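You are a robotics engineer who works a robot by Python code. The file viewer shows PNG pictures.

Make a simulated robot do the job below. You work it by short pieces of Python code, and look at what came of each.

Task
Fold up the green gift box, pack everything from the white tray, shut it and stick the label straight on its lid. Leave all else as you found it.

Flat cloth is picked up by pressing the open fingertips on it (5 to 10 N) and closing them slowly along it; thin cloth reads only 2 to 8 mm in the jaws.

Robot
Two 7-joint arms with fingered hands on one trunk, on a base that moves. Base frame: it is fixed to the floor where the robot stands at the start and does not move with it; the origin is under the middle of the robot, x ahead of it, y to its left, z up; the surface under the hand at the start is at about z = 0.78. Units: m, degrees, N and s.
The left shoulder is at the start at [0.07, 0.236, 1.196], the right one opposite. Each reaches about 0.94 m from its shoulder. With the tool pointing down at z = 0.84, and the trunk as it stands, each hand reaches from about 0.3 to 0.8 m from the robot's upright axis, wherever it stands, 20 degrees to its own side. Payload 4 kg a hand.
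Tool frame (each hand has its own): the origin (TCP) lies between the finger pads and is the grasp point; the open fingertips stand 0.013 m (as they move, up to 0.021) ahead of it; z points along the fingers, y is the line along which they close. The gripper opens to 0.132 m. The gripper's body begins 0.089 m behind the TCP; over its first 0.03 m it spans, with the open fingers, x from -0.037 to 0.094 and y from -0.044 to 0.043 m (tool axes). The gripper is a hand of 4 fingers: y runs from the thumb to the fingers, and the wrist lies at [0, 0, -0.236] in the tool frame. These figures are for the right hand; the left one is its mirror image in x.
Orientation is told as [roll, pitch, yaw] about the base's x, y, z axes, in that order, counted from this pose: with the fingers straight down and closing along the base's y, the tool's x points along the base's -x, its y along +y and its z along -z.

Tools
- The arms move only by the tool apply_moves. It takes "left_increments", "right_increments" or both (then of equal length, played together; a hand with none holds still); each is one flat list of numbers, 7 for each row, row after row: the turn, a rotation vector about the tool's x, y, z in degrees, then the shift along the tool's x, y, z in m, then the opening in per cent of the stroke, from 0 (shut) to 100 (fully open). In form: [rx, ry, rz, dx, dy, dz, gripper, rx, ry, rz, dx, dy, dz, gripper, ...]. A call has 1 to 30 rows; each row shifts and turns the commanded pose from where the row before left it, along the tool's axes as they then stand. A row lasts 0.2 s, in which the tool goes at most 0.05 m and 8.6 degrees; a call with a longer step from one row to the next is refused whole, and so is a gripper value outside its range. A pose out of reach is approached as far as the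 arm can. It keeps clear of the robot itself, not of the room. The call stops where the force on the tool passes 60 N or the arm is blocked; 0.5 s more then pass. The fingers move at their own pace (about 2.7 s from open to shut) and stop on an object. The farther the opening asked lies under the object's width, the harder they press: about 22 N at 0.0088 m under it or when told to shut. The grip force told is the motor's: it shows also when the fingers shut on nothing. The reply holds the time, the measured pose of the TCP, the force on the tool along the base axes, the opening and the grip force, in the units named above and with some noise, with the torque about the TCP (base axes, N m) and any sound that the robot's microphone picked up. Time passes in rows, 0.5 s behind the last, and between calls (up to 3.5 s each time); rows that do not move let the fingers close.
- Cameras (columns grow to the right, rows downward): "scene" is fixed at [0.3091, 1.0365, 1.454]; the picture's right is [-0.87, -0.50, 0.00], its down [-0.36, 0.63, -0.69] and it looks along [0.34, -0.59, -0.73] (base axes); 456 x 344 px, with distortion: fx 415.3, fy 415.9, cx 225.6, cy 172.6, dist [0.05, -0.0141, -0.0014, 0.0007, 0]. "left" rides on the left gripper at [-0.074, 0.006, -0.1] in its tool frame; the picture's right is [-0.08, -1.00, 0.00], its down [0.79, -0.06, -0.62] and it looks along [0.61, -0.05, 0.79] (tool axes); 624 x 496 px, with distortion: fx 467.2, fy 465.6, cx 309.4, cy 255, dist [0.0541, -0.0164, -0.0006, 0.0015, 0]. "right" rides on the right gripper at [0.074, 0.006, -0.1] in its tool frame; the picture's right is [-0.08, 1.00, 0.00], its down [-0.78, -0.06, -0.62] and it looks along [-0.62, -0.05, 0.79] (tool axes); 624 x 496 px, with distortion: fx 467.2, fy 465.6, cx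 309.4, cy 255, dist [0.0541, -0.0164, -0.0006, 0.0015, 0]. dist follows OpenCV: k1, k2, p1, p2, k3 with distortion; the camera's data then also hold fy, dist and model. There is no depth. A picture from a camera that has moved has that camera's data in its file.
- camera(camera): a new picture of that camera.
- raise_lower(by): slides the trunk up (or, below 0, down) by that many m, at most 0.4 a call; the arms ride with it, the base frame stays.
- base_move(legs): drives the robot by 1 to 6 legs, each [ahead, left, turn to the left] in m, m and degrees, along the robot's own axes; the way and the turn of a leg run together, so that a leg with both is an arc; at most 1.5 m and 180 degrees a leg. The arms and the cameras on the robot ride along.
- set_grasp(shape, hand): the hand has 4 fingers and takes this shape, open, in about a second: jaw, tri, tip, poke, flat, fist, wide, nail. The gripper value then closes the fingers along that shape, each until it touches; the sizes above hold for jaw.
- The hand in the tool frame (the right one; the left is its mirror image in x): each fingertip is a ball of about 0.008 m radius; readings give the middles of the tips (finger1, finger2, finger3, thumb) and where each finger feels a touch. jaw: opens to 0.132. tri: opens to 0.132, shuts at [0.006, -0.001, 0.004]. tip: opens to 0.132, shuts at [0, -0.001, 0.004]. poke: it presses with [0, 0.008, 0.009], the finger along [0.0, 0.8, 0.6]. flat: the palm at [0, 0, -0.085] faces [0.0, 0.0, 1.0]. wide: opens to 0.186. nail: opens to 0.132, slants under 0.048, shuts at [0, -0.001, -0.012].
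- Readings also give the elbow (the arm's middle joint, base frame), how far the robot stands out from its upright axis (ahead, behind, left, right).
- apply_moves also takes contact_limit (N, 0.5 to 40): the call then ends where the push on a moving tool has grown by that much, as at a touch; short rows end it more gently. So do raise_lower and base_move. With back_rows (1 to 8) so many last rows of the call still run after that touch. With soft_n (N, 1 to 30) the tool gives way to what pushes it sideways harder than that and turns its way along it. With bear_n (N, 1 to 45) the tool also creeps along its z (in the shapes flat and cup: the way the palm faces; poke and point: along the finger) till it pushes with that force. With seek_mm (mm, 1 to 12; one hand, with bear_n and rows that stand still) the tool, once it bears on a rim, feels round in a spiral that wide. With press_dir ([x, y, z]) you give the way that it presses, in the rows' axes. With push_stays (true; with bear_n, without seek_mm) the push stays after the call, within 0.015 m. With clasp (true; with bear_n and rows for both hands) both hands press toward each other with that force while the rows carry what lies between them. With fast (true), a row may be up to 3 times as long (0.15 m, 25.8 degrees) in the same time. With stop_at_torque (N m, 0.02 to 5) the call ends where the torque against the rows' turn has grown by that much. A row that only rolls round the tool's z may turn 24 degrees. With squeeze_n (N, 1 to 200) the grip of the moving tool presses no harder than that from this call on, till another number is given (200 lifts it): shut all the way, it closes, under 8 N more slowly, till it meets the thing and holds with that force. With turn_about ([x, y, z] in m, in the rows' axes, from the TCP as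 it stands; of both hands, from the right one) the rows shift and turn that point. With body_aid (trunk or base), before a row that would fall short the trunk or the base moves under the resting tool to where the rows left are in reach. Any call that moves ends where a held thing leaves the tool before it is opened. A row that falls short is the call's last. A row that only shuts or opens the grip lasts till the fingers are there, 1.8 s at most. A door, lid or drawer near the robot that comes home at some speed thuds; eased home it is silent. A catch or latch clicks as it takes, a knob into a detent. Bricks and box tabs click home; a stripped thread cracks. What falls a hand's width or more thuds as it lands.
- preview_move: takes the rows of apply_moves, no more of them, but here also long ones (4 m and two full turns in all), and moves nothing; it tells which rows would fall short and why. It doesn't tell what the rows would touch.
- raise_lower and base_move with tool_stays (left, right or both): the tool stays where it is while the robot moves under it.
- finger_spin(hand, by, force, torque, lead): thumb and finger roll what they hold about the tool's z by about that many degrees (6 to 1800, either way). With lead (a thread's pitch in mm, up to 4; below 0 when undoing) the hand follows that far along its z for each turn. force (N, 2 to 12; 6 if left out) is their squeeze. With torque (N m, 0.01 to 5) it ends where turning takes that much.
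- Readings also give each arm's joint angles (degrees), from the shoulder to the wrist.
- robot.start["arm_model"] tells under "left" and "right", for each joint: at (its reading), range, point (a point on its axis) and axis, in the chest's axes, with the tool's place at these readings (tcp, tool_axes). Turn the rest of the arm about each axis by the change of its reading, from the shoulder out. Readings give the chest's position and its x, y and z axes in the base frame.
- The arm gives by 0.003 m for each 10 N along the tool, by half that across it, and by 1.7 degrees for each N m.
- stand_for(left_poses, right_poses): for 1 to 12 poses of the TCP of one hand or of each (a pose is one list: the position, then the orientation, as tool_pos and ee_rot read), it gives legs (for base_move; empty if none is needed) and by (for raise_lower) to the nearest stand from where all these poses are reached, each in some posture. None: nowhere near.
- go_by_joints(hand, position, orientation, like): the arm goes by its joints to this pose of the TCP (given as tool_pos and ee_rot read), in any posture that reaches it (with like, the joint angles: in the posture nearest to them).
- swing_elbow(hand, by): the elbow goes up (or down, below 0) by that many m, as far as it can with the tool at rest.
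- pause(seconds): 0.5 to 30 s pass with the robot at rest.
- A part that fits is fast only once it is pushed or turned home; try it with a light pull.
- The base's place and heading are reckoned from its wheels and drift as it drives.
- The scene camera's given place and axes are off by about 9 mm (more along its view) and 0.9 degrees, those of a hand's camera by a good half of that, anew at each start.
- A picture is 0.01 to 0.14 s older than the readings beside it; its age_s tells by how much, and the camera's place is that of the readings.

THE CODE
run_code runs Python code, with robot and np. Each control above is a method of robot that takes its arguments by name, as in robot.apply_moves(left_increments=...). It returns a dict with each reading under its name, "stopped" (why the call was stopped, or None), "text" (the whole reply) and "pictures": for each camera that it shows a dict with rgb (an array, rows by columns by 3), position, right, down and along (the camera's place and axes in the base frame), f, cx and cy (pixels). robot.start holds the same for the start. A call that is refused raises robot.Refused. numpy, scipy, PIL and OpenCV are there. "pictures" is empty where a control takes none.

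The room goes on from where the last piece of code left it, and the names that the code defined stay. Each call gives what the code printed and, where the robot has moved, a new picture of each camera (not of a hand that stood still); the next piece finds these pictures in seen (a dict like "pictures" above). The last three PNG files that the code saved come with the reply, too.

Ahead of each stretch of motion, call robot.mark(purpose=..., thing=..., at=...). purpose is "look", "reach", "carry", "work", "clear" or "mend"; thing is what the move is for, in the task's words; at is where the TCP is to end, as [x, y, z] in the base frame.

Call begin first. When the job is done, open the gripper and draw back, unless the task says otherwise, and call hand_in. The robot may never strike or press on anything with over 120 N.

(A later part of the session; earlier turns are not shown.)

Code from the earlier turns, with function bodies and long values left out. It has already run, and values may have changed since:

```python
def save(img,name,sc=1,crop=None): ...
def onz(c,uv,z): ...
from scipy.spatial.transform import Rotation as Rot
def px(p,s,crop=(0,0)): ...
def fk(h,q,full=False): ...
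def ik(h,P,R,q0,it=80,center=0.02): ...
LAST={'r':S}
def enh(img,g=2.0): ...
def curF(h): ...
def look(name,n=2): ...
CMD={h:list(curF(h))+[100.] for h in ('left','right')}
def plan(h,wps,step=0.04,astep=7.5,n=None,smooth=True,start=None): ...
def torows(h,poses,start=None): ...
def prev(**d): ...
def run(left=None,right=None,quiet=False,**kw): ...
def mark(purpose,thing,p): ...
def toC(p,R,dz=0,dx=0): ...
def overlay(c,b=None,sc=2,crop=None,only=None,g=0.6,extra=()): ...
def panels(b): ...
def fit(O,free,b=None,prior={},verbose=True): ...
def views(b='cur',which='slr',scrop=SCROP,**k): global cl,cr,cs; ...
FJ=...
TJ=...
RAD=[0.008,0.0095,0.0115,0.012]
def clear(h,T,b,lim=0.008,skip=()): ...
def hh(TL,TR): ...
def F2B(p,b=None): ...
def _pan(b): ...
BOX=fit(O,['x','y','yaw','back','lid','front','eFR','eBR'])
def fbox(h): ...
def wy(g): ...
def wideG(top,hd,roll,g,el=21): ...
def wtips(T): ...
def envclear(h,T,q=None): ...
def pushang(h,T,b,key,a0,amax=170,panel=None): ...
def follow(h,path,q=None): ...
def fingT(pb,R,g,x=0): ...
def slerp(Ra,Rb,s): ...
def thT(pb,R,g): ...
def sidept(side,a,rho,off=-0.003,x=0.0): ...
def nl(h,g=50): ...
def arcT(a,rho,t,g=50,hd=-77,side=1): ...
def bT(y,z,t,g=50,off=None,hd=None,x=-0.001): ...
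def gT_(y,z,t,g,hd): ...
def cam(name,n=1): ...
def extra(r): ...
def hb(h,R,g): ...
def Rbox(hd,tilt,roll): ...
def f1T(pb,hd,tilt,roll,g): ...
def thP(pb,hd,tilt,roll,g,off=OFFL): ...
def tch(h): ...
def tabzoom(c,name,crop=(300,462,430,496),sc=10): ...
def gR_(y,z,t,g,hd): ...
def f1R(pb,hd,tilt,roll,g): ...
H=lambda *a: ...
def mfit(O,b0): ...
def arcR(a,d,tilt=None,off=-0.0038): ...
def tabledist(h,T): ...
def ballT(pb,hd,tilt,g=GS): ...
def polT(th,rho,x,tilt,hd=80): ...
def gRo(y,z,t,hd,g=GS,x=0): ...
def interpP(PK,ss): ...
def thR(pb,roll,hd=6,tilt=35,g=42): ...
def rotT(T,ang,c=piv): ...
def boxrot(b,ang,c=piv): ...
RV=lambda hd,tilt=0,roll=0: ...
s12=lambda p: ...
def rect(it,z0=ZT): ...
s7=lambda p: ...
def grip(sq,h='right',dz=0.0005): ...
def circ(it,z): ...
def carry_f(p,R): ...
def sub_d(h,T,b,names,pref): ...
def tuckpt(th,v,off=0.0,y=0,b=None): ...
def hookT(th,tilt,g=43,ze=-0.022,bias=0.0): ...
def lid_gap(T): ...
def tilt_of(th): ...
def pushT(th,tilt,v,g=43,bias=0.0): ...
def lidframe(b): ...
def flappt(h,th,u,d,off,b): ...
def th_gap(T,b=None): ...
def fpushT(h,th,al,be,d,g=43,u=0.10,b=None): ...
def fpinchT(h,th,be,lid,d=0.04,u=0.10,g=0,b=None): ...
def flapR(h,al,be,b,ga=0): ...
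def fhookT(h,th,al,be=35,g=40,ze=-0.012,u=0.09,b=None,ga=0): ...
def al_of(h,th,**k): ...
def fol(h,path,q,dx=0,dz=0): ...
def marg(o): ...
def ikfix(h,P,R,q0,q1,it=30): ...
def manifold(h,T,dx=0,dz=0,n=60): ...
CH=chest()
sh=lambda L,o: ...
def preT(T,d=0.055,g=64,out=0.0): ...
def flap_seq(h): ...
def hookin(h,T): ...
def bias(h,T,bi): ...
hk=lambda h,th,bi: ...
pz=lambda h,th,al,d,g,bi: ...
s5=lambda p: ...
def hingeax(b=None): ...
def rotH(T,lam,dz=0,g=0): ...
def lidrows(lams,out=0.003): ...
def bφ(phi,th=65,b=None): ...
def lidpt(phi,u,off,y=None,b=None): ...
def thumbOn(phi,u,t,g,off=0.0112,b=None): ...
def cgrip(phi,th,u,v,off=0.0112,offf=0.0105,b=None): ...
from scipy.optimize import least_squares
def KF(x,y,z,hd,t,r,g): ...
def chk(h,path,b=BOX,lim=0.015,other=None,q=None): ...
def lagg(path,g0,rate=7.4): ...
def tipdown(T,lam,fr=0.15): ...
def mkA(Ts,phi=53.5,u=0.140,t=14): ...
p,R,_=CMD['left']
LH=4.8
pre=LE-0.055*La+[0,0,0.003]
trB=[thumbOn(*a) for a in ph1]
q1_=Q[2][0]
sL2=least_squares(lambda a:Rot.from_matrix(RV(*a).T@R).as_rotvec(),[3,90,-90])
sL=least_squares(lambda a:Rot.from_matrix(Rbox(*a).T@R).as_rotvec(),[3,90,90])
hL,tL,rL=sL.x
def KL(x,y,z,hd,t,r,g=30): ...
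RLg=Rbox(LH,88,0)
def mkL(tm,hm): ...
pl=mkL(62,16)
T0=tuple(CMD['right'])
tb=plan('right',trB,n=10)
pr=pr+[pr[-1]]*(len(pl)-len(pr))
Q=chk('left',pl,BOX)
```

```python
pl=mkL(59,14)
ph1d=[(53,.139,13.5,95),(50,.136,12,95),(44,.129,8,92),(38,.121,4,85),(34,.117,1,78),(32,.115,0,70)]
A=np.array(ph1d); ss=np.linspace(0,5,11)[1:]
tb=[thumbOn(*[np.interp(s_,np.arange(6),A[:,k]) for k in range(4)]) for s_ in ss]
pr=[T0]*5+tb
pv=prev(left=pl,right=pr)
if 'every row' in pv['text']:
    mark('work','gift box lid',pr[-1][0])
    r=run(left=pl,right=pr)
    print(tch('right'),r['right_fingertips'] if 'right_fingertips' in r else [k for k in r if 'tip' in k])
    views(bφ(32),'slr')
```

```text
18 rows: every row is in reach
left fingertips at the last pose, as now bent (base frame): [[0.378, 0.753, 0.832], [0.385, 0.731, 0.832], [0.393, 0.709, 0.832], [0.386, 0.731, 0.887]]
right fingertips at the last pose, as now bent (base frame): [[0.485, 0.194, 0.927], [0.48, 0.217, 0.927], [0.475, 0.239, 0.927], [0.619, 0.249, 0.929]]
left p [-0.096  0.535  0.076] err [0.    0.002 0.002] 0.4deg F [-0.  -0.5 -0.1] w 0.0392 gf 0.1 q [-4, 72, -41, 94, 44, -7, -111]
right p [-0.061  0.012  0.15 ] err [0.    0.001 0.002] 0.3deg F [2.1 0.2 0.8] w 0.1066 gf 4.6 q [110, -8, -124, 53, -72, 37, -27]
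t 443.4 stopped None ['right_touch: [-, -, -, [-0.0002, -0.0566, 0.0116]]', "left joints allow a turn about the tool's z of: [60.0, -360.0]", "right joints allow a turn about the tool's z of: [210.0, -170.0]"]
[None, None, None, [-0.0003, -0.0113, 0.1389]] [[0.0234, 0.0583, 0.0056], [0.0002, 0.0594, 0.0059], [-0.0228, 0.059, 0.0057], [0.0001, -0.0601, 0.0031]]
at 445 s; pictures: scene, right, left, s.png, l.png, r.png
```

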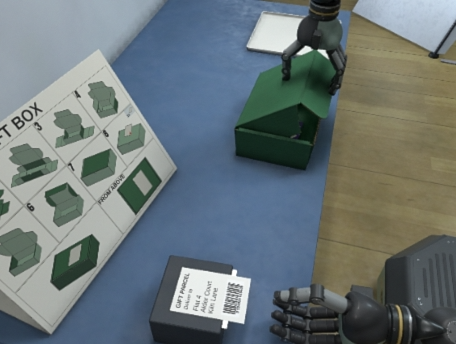

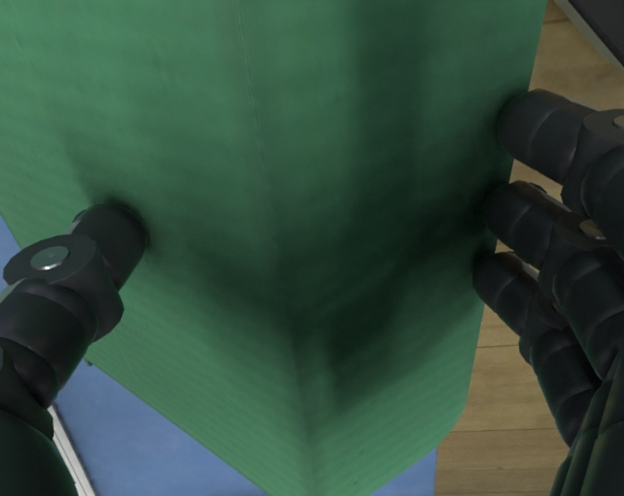

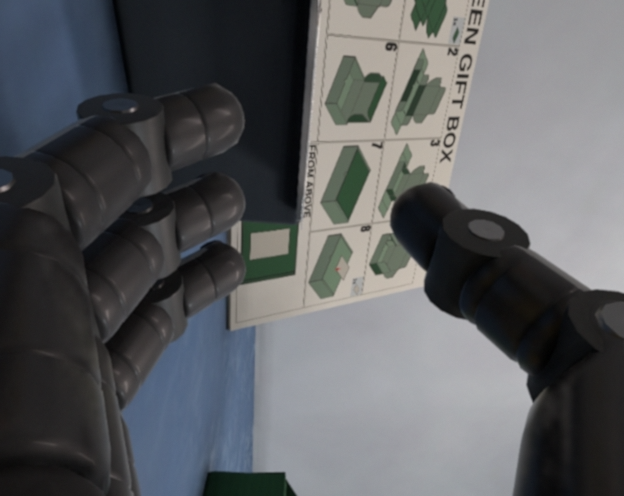

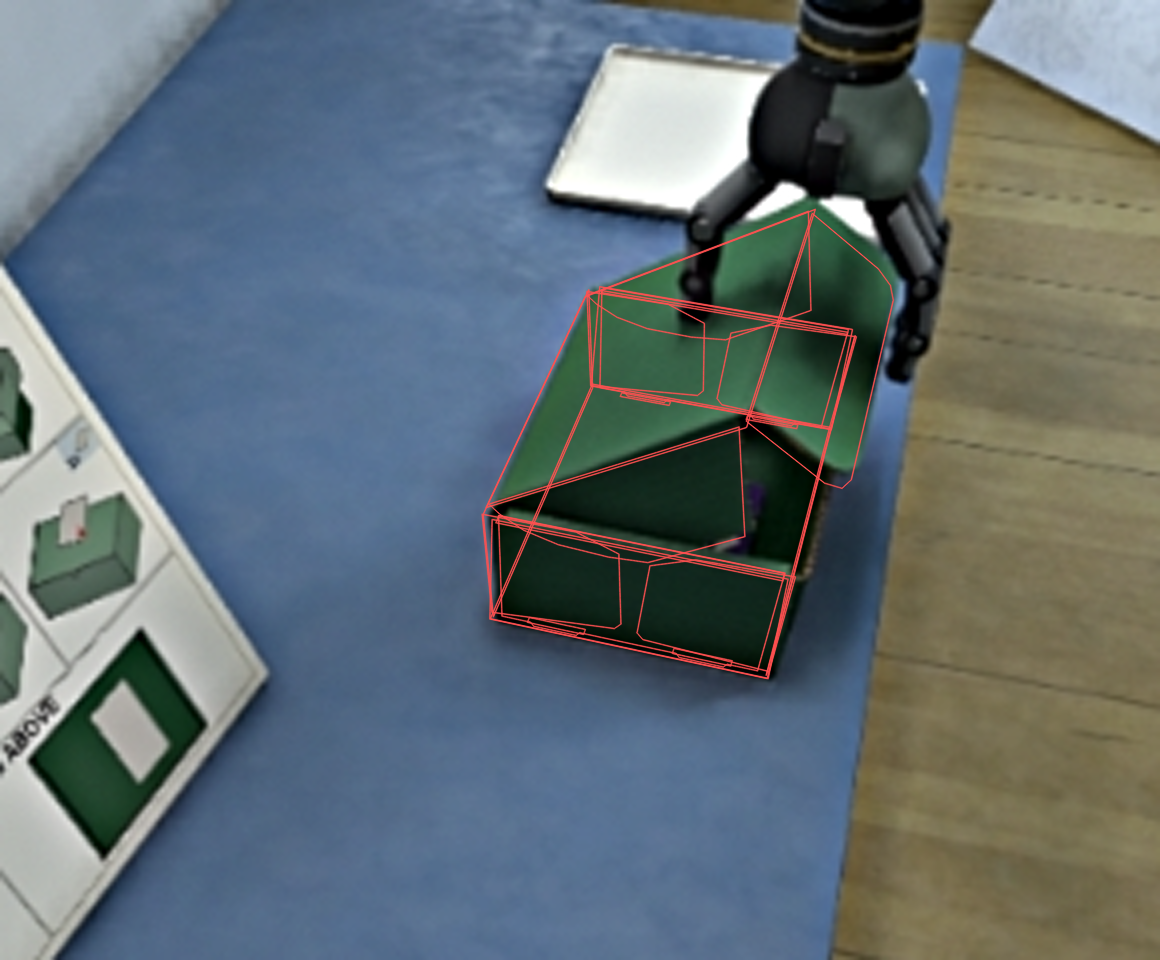

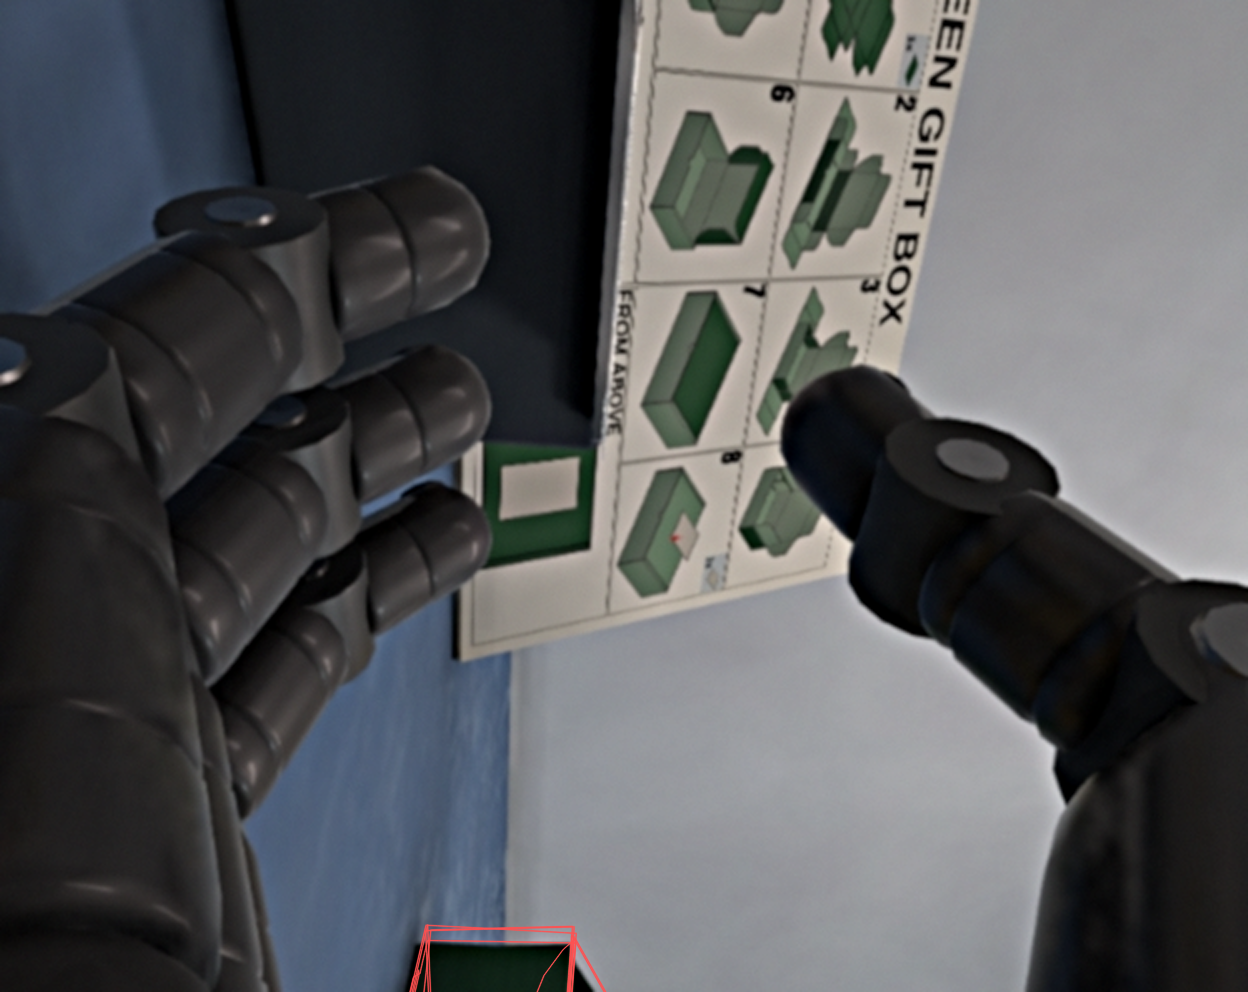

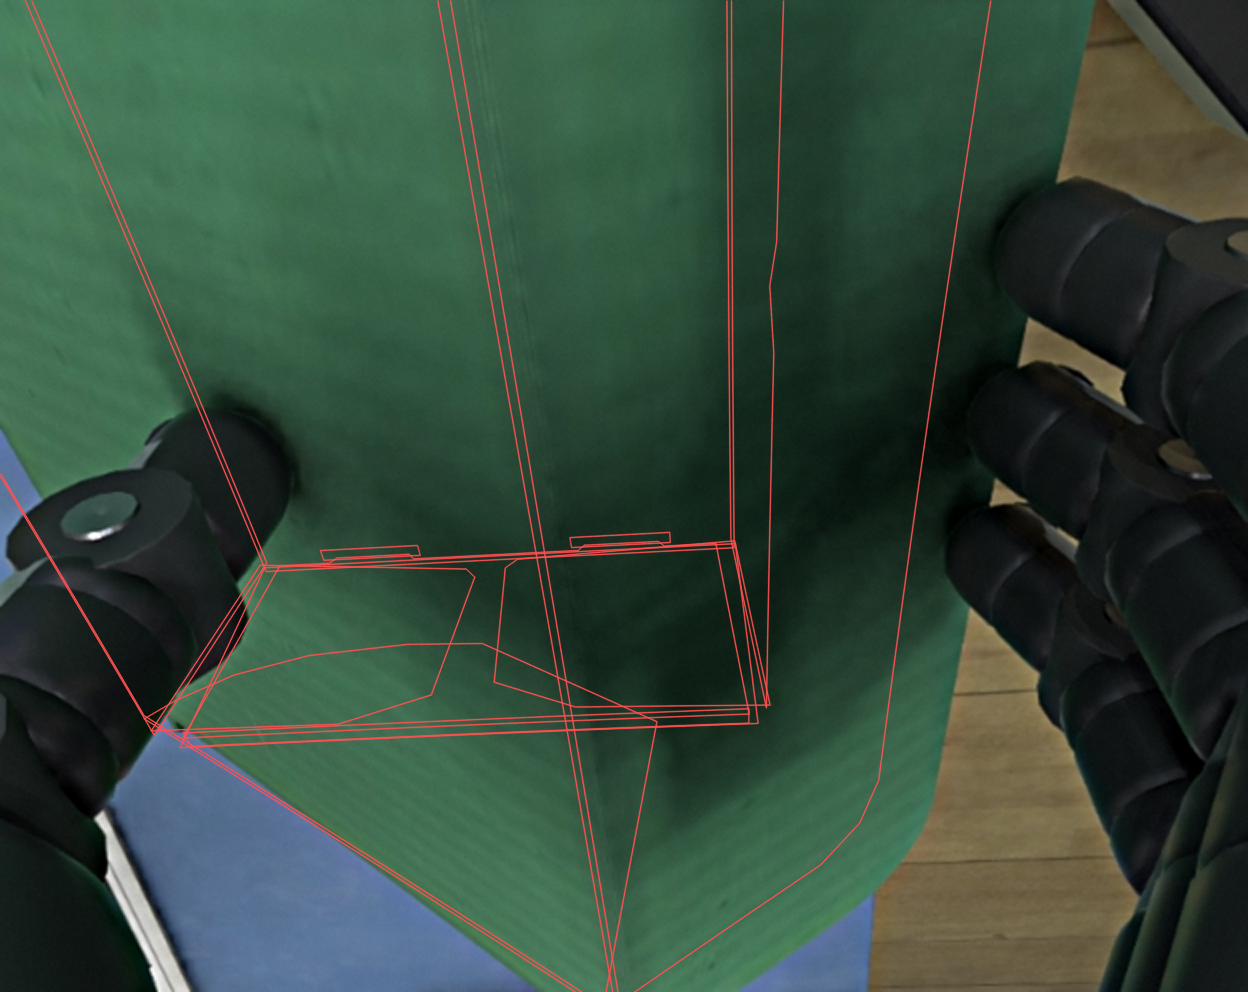

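```python
cs=look('scene',8); save(enh(cs['rgb']) if False else (255*(cs['rgb']/255.)**0.6).astype(np.uint8),'s0.png',9,(222,40,352,178))
cl=look('left',3); save((255*(cl['rgb']/255.)**0.6).astype(np.uint8),'l0.png',6,(180,440,330,496))
```

```text
at 445 s; pictures: s0.png, l0.png
```

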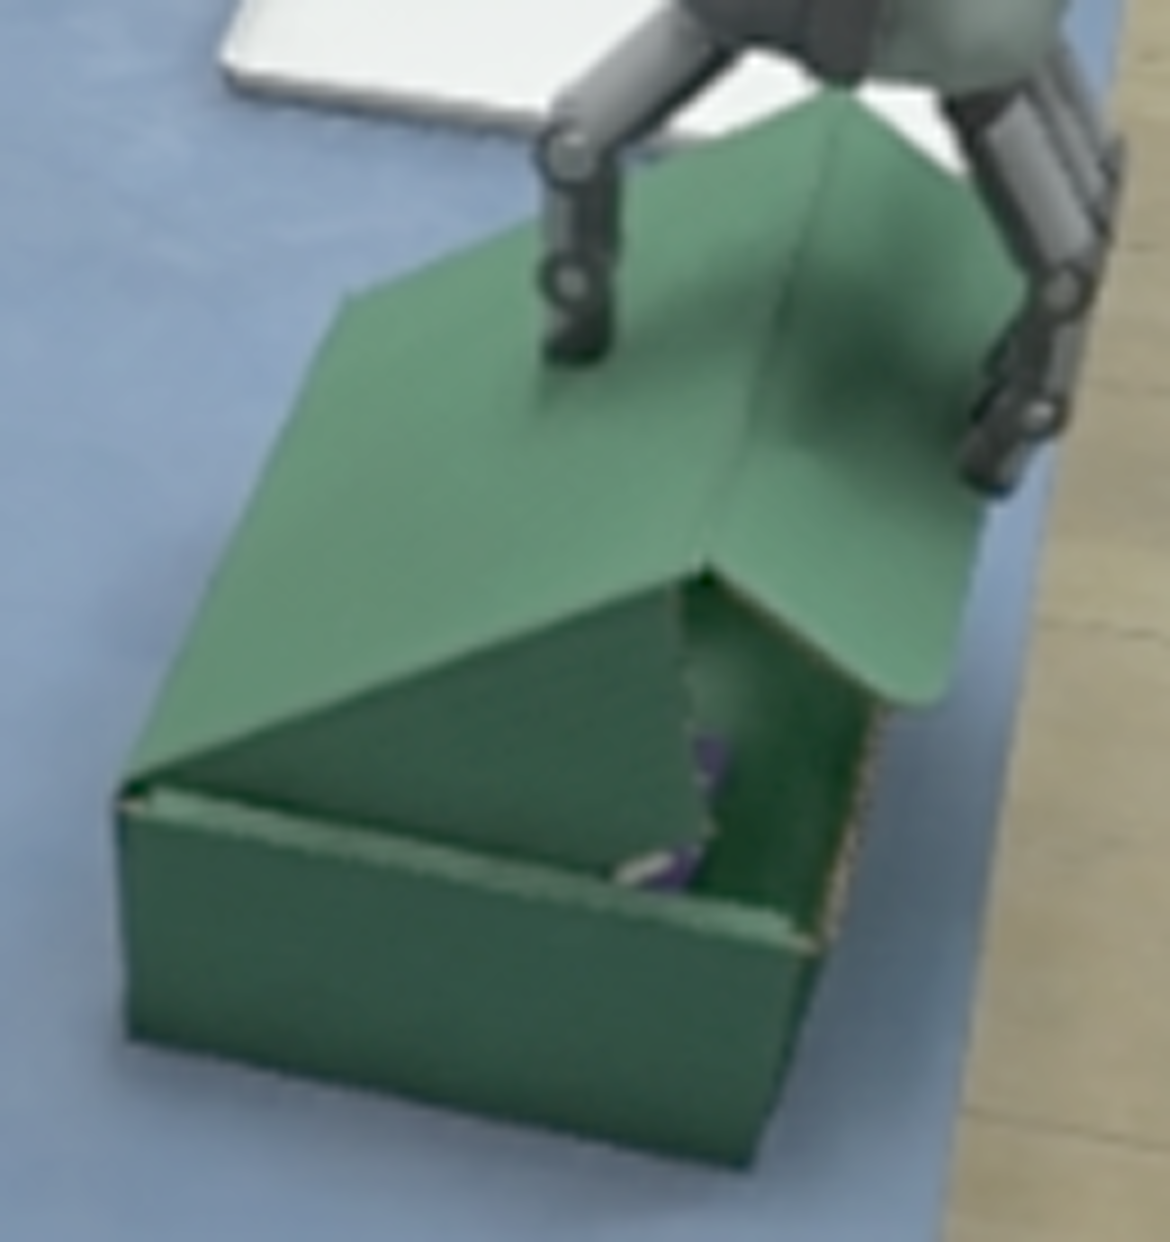

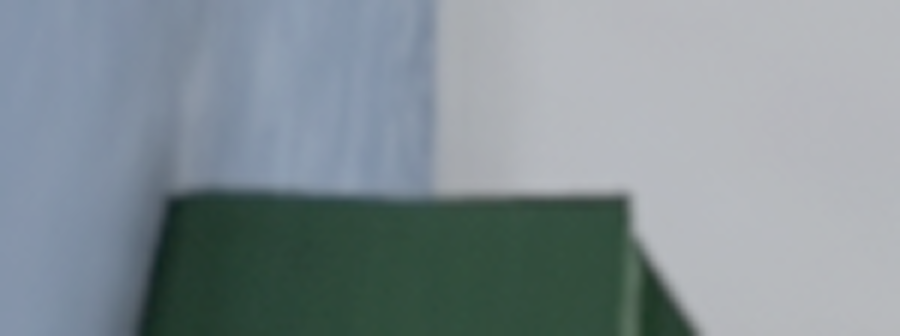

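```python
pn0=panels(dict(BOX,x=0,y=0,yaw=0,back=0,lid=0,tuck=0,front=0,sL=0,mL=0,iL=0,dL=0,dR=0))
for k in ('lid','tuck','sL','front','back','dL'): print(k,pn0[k][:,:2].round(4).tolist())
b1=dict(bφ(33.5,62),x=BOX['x']-0.006,front=85.5,back=85); b1['lid']=180-33.5-b1['back']
im=overlay(cs,b1,9,(222,40,352,178)); save(im,'s.png')
cr=look('right',3); save(overlay(cr,b1,2),'r.png')
```

```text
lid [[0.1595, -0.1157], [0.322, -0.1157], [0.322, 0.1157], [0.1595, 0.1157]]
tuck [[0.322, -0.1104], [0.376, -0.1104], [0.387, -0.104], [0.3914, -0.092], [0.3914, 0.092], [0.387, 0.104], [0.376, 0.1104], [0.322, 0.1104]]
sL [[-0.0835, 0.1265], [-0.0835, 0.204], [0.0835, 0.204], [0.0835, 0.1265]]
front [[-0.083, -0.1232], [-0.1587, -0.1232], [-0.1587, -0.012], [-0.152, 0.0], [-0.1587, 0.012], [-0.1587, 0.1232], [-0.083, 0.1232]]
back [[0.083, -0.1232], [0.1595, -0.1232], [0.1595, 0.1232], [0.083, 0.1232]]
dL [[0.1617, 0.1157], [0.1641, 0.1243], [0.1717, 0.139], [0.1861, 0.155], [0.21, 0.1724], [0.2301, 0.1832], [0.2904, 0.1832], [0.318, 0.1157]]
at 445 s; pictures: s.png, r.png
```

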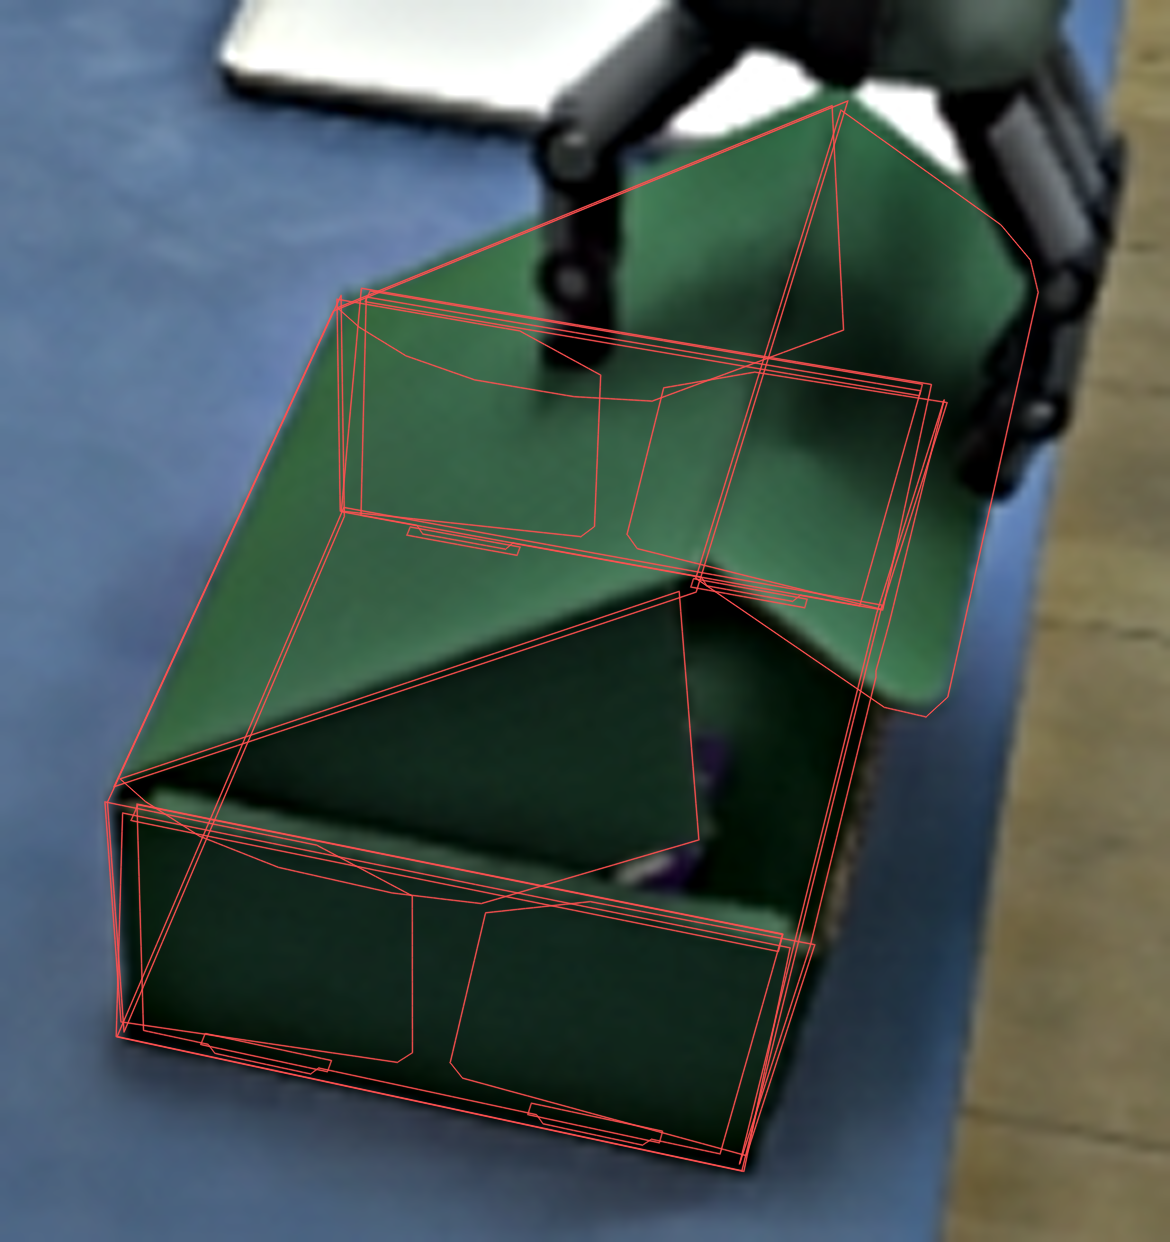

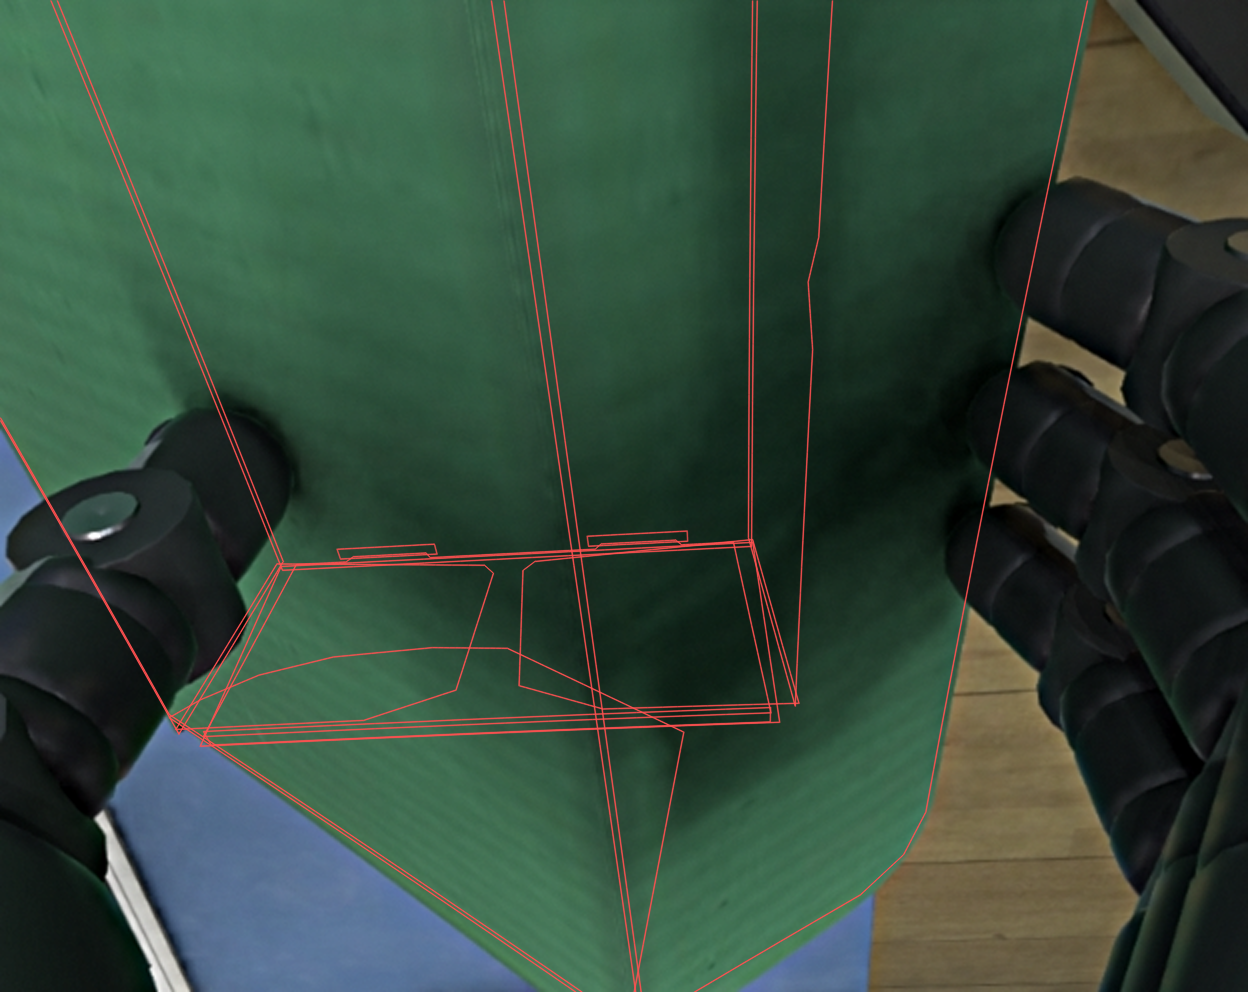

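```python
S=lambda u,v:px((u,v),9,(222,40)); Rr_=lambda u,v:px((u,v),2)
O=[(cs,'sL',(0.0835,0.1265,-0.001),S(128,1036)),(cs,'sL',(-0.0835,0.1265,-0.001),S(752,1168)),
   (cs,'front',(-0.1587,0.1232,-0.001),S(820,945)),(cs,'back',(0.1595,0.1232,-0.001),S(115,798)),(cs,'back',(0.1595,-0.1232,-0.001),S(345,297)),
   (cs,'lid',(0.322,0.1157,-0.002),S(706,562)),(cs,'lid',(0.322,-0.1157,-0.002),S(838,88)),
   (cs,'front',((-0.1587,0.12,-0.001),(-0.1587,0.02,-0.001)),S(878,720)),
   (cs,'tuck',((0.3914,0.09,-0.001),(0.3914,-0.09,-0.001)),S(947,670)),(cs,'tuck',((0.3914,0.09,-0.001),(0.3914,-0.09,-0.001)),S(984,520)),
   (cr,'tuck',((0.3914,0.09,-0.002),(0.3914,-0.09,-0.002)),Rr_(1095,2)),(cr,'tuck',((0.3914,0.09,-0.002),(0.3914,-0.09,-0.002)),Rr_(934,790)),
   (cr,'lid',((0.322,0.09,-0.002),(0.322,-0.09,-0.002)),Rr_(472,10)),(cr,'lid',((0.322,0.09,-0.002),(0.322,-0.09,-0.002)),Rr_(612,900)),
   (cr,'lid',((0.17,0.1157,-0.002),(0.32,0.1157,-0.002)),Rr_(525,990)),(cr,'lid',((0.17,0.1157,-0.002),(0.32,0.1157,-0.002)),Rr_(200,745)),
   (cr,'back',((0.1595,0.1,-0.002),(0.1595,-0.1,-0.002)),Rr_(2,432))]
b2=fit(O,['x','y','yaw','front','back','lid','tuck'],b1,prior={'front':(86.5,1),'back':(85,1.5)})
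print('phi',180-b2['back']-b2['lid'])
pR,RR=curF('right'); tp=[pR+RR@np.array(t) for t in r['right_fingertips']]
pn=panels(b2)
for nm,T,pt in (('thumb/lid',pn['Tlid'],tp[3]),('f1/tuck',pn['Ttuck'],tp[0]),('f2',pn['Ttuck'],tp[1]),('f3',pn['Ttuck'],tp[2])):
    print(nm,((pt-T[:3,3])@T[:3,:3]).round(4))
tc=pR+RR@np.array(r['right_touch'][3]); print('touch',((tc-pn['Tlid'][:3,3])@pn['Tlid'][:3,:3]).round(4))
```

```text
{'x': -0.012, 'y': 0.022, 'yaw': -1.9, 'front': 86.2, 'back': 84.9, 'lid': 59.9, 'tuck': 65.3} res [1.  1.1 0.6 0.9 0.1 2.1 1.  0.4 0.  0.3 0.3 0.4 0.2 0.6 1.7 0.9 1.7]
phi 35.21298891150036
thumb/lid [ 0.265 -0.012 -0.015]
f1/tuck [ 0.39  -0.035 -0.012]
f2 [ 0.391 -0.012 -0.012]
f3 [ 0.39   0.011 -0.012]
touch [ 0.263 -0.012 -0.006]
at 445 s; pictures: none, as the robot has not moved
```

```python
BOX.update(b2); BOX.update(bφ(36)); BOX['dR']=89; BOX['dL']=90
U=0.1055
ph=[(35.5,59,U,.064),(35,59,U,.058),(34.2,62,U,.053),(33.3,68,U,.050),(32.3,75,U,.049)]
out=[cgrip(*a) for a in ph]
print(curF('right')[0])
for a,(T,t) in zip(ph,out): print(a,T[0],'g%.1f t%.1f'%(T[2],t),clear('right',T,bφ(a[0],a[1]),0.006))
for a in [(31,85,U,.047),(30,95,U,.045),(29,102,U,.044),(26,102,U,.043),(23,101,U,.041),(20,98,U,.039)]:
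    T,t=cgrip(*a); print(a,T[0],'g%.1f t%.1f'%(T[2],t),clear('right',T,bφ(a[0],a[1]),0.012),F2B(tuckpt(a[1],0.0694,0.0025,0,bφ(a[0]))).round(4))
for z in (0.02,0.03,0.04,0.05): print(z,[F2B(v).round(3).tolist() for v in onz(cs,np.array([S(728,742),S(690,885)]),z)])
```

```text
[-0.061  0.012  0.15 ]
(35.5, 59, 0.1055, 0.064) [-0.061  0.012  0.152] g73.5 t-3.5 ['lid:thtip 1o', 'tuck:f1tip -1o']
(35, 59, 0.1055, 0.058) [-0.058  0.012  0.152] g69.5 t-4.4 ['lid:thtip 1o', 'tuck:f1tip -1o']
(34.2, 62, 0.1055, 0.053) [-0.057  0.011  0.15 ] g65.5 t-3.5 ['lid:thtip 1o', 'tuck:f1tip -1o']
(33.3, 68, 0.1055, 0.05) [-0.056  0.011  0.146] g62.0 t-0.6 ['lid:thtip 1o', 'tuck:f2tip -1o']
(32.3, 75, 0.1055, 0.049) [-0.055  0.011  0.141] g59.2 t3.2 ['lid:thtip 1o', 'tuck:f2tip -1o']
(31, 85, 0.1055, 0.047) [-0.054  0.011  0.136] g54.7 t8.2 ['lid:thtip 1o', 'tuck:f1tip -1o'] [-0.091 -0.     0.104]
(30, 95, 0.1055, 0.045) [-0.052  0.011  0.131] g49.9 t12.5 ['lid:thtip 1o', 'tuck:f2tip -1o'] [-0.082  0.     0.094]
(29, 102, 0.1055, 0.044) [-0.05   0.011  0.128] g46.6 t15.7 ['lid:thtip 1o', 'tuck:f1tip -1o'] [-0.074 -0.     0.088]
(26, 102, 0.1055, 0.043) [-0.053  0.011  0.122] g46.2 t18.1 ['lid:thtip 1o', 'tuck:f3tip -1o'] [-0.074  0.     0.08 ]
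(23, 101, 0.1055, 0.041) [-0.055  0.011  0.116] g45.8 t19.5 ['lid:thtip 1o', 'tuck:f2tip -1o'] [-0.076  0.     0.071]
(20, 98, 0.1055, 0.039) [-0.057  0.011  0.111] g46.2 t20.2 ['front:f1tip 11i', 'lid:thtip 1o', 'tuck:f1tip -1o'] [-0.079  0.     0.063]
0.02 [[-0.05, -0.022, 0.02], [-0.05, 0.043, 0.02]]
0.03 [[-0.05, -0.008, 0.03], [-0.051, 0.055, 0.03]]
0.04 [[-0.051, 0.005, 0.04], [-0.052, 0.067, 0.04]]
0.05 [[-0.052, 0.018, 0.05], [-0.053, 0.079, 0.05]]
at 445 s; pictures: none, as the robot has not moved
```

```python
path=[o[0] for o in out[1:]]
path[0]=(path[0][0],path[0][1],70)
mark('work','gift box tuck flap',path[-1][0])
r=run(right=path)
def rep(b=None):
    b=b or BOX; r=LAST['r']; pR,RR=curF('right'); print('tips',r['right_fingertips'],'touch',tch('right'))
rep()
views(bφ(32.3,75),'sr',scrop=(200,20,380,190))
```

```text
left p [-0.096  0.535  0.076] err [0.    0.002 0.002] 0.3deg F [0.4 0.5 0.3] w 0.0392 gf 0.1 q [-4, 72, -41, 94, 44, -7, -111]
right p [-0.056  0.013  0.142] err [-0.001  0.001  0.   ] 0.4deg F [0.8 0.5 2.1] w 0.0813 gf 5.5 q [109, -6, -122, 57, -70, 31, -24]
t 446.1 stopped None ['right_touch: [[0.0226, 0.0432, 0.0117], [0.0003, 0.0442, 0.0108], -, [-0.0002, -0.0441, 0.0106]]', "right joints allow a turn about the tool's z of: [200.0, -170.0]"]
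tips [[0.0234, 0.0476, 0.0045], [0.0, 0.0495, 0.0049], [-0.0226, 0.0487, 0.0047], [-0.0004, -0.0487, 0.0028]] touch [[-0.0865, -0.0334, 0.1274], [-0.0874, -0.0111, 0.1282], None, [0.0007, -0.011, 0.1336]]
at 446 s; pictures: scene, right, s.png, r.png
```

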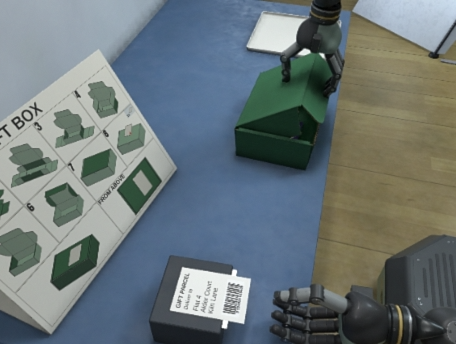

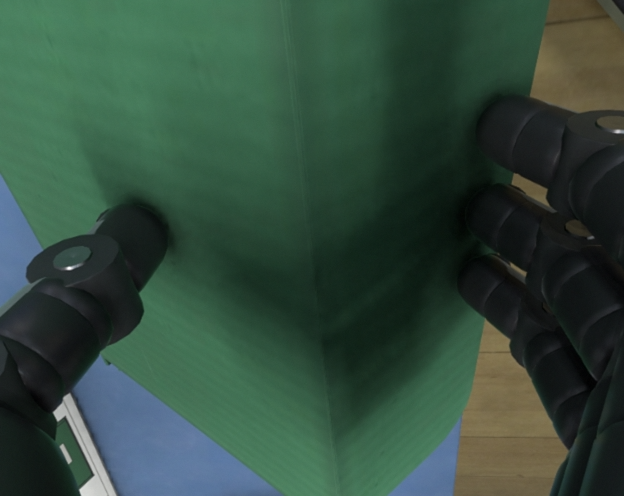

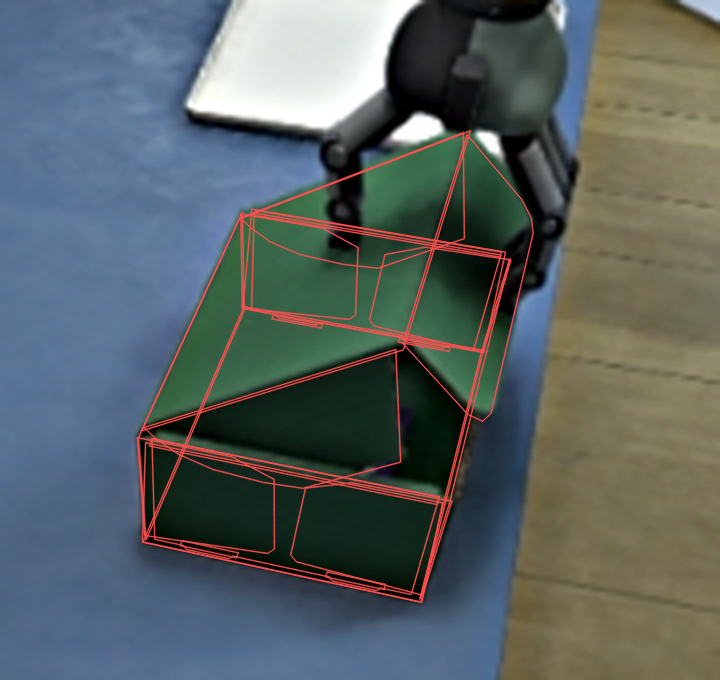

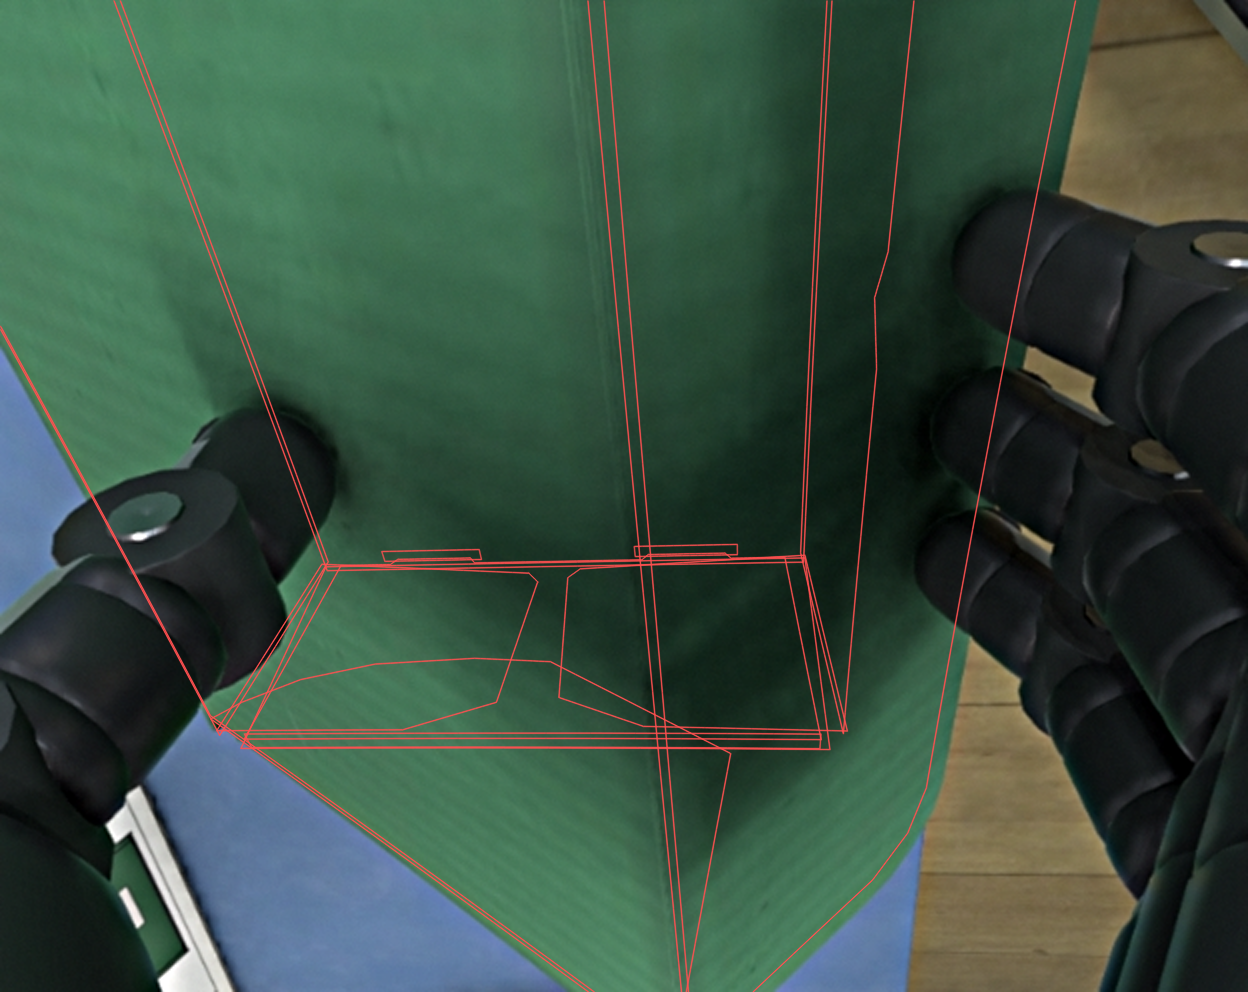

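```python
ph=[(31.6,82,U,.0478),(31,89,U,.0465),(30.4,96,U,.0452),(29.6,103,U,.044)]
out=[cgrip(*a) for a in ph]; path=[o[0] for o in out]; print([round(t[2],1) for t in path])
mark('work','gift box tuck flap',path[-1][0])
r=run(right=path); rep()
views(bφ(29.6,103),'sr',scrop=(200,20,380,190))
save((255*(cs['rgb']/255.)**0.6).astype(np.uint8),'s0.png',9,(222,40,352,178))
```

```text
[np.float64(56.2), np.float64(53.0), np.float64(49.6), np.float64(46.1)]
left p [-0.096  0.535  0.076] err [0.    0.002 0.002] 0.4deg F [ 0.1  0.1 -0.4] w 0.0392 gf 0.0 q [-4, 72, -41, 94, 44, -7, -111]
right p [-0.049  0.012  0.131] err [-0.     0.001  0.001] 0.4deg F [-1.1 -0.2  4. ] w 0.0623 gf 5.1 q [110, 0, -118, 73, -64, 12, -14]
t 447.6 stopped None ['right_touch: [[0.0224, 0.0335, 0.0089], [-0.0007, 0.0339, 0.0091], [-0.023, 0.0338, 0.0086], [-0.0004, -0.0354, 0.0093]]', "right joints allow a turn about the tool's z of: [190.0, -180.0]"]
tips [[0.0229, 0.0386, 0.0052], [0.0008, 0.0396, 0.0051], [-0.0231, 0.0406, 0.0041], [0.0002, -0.0404, 0.0027]] touch [[-0.0671, -0.0335, 0.113], [-0.0672, -0.0104, 0.1127], [-0.0671, 0.0119, 0.1132], [-0.0005, -0.0111, 0.1311]]
at 448 s; pictures: scene, right, s.png, r.png, s0.png
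```

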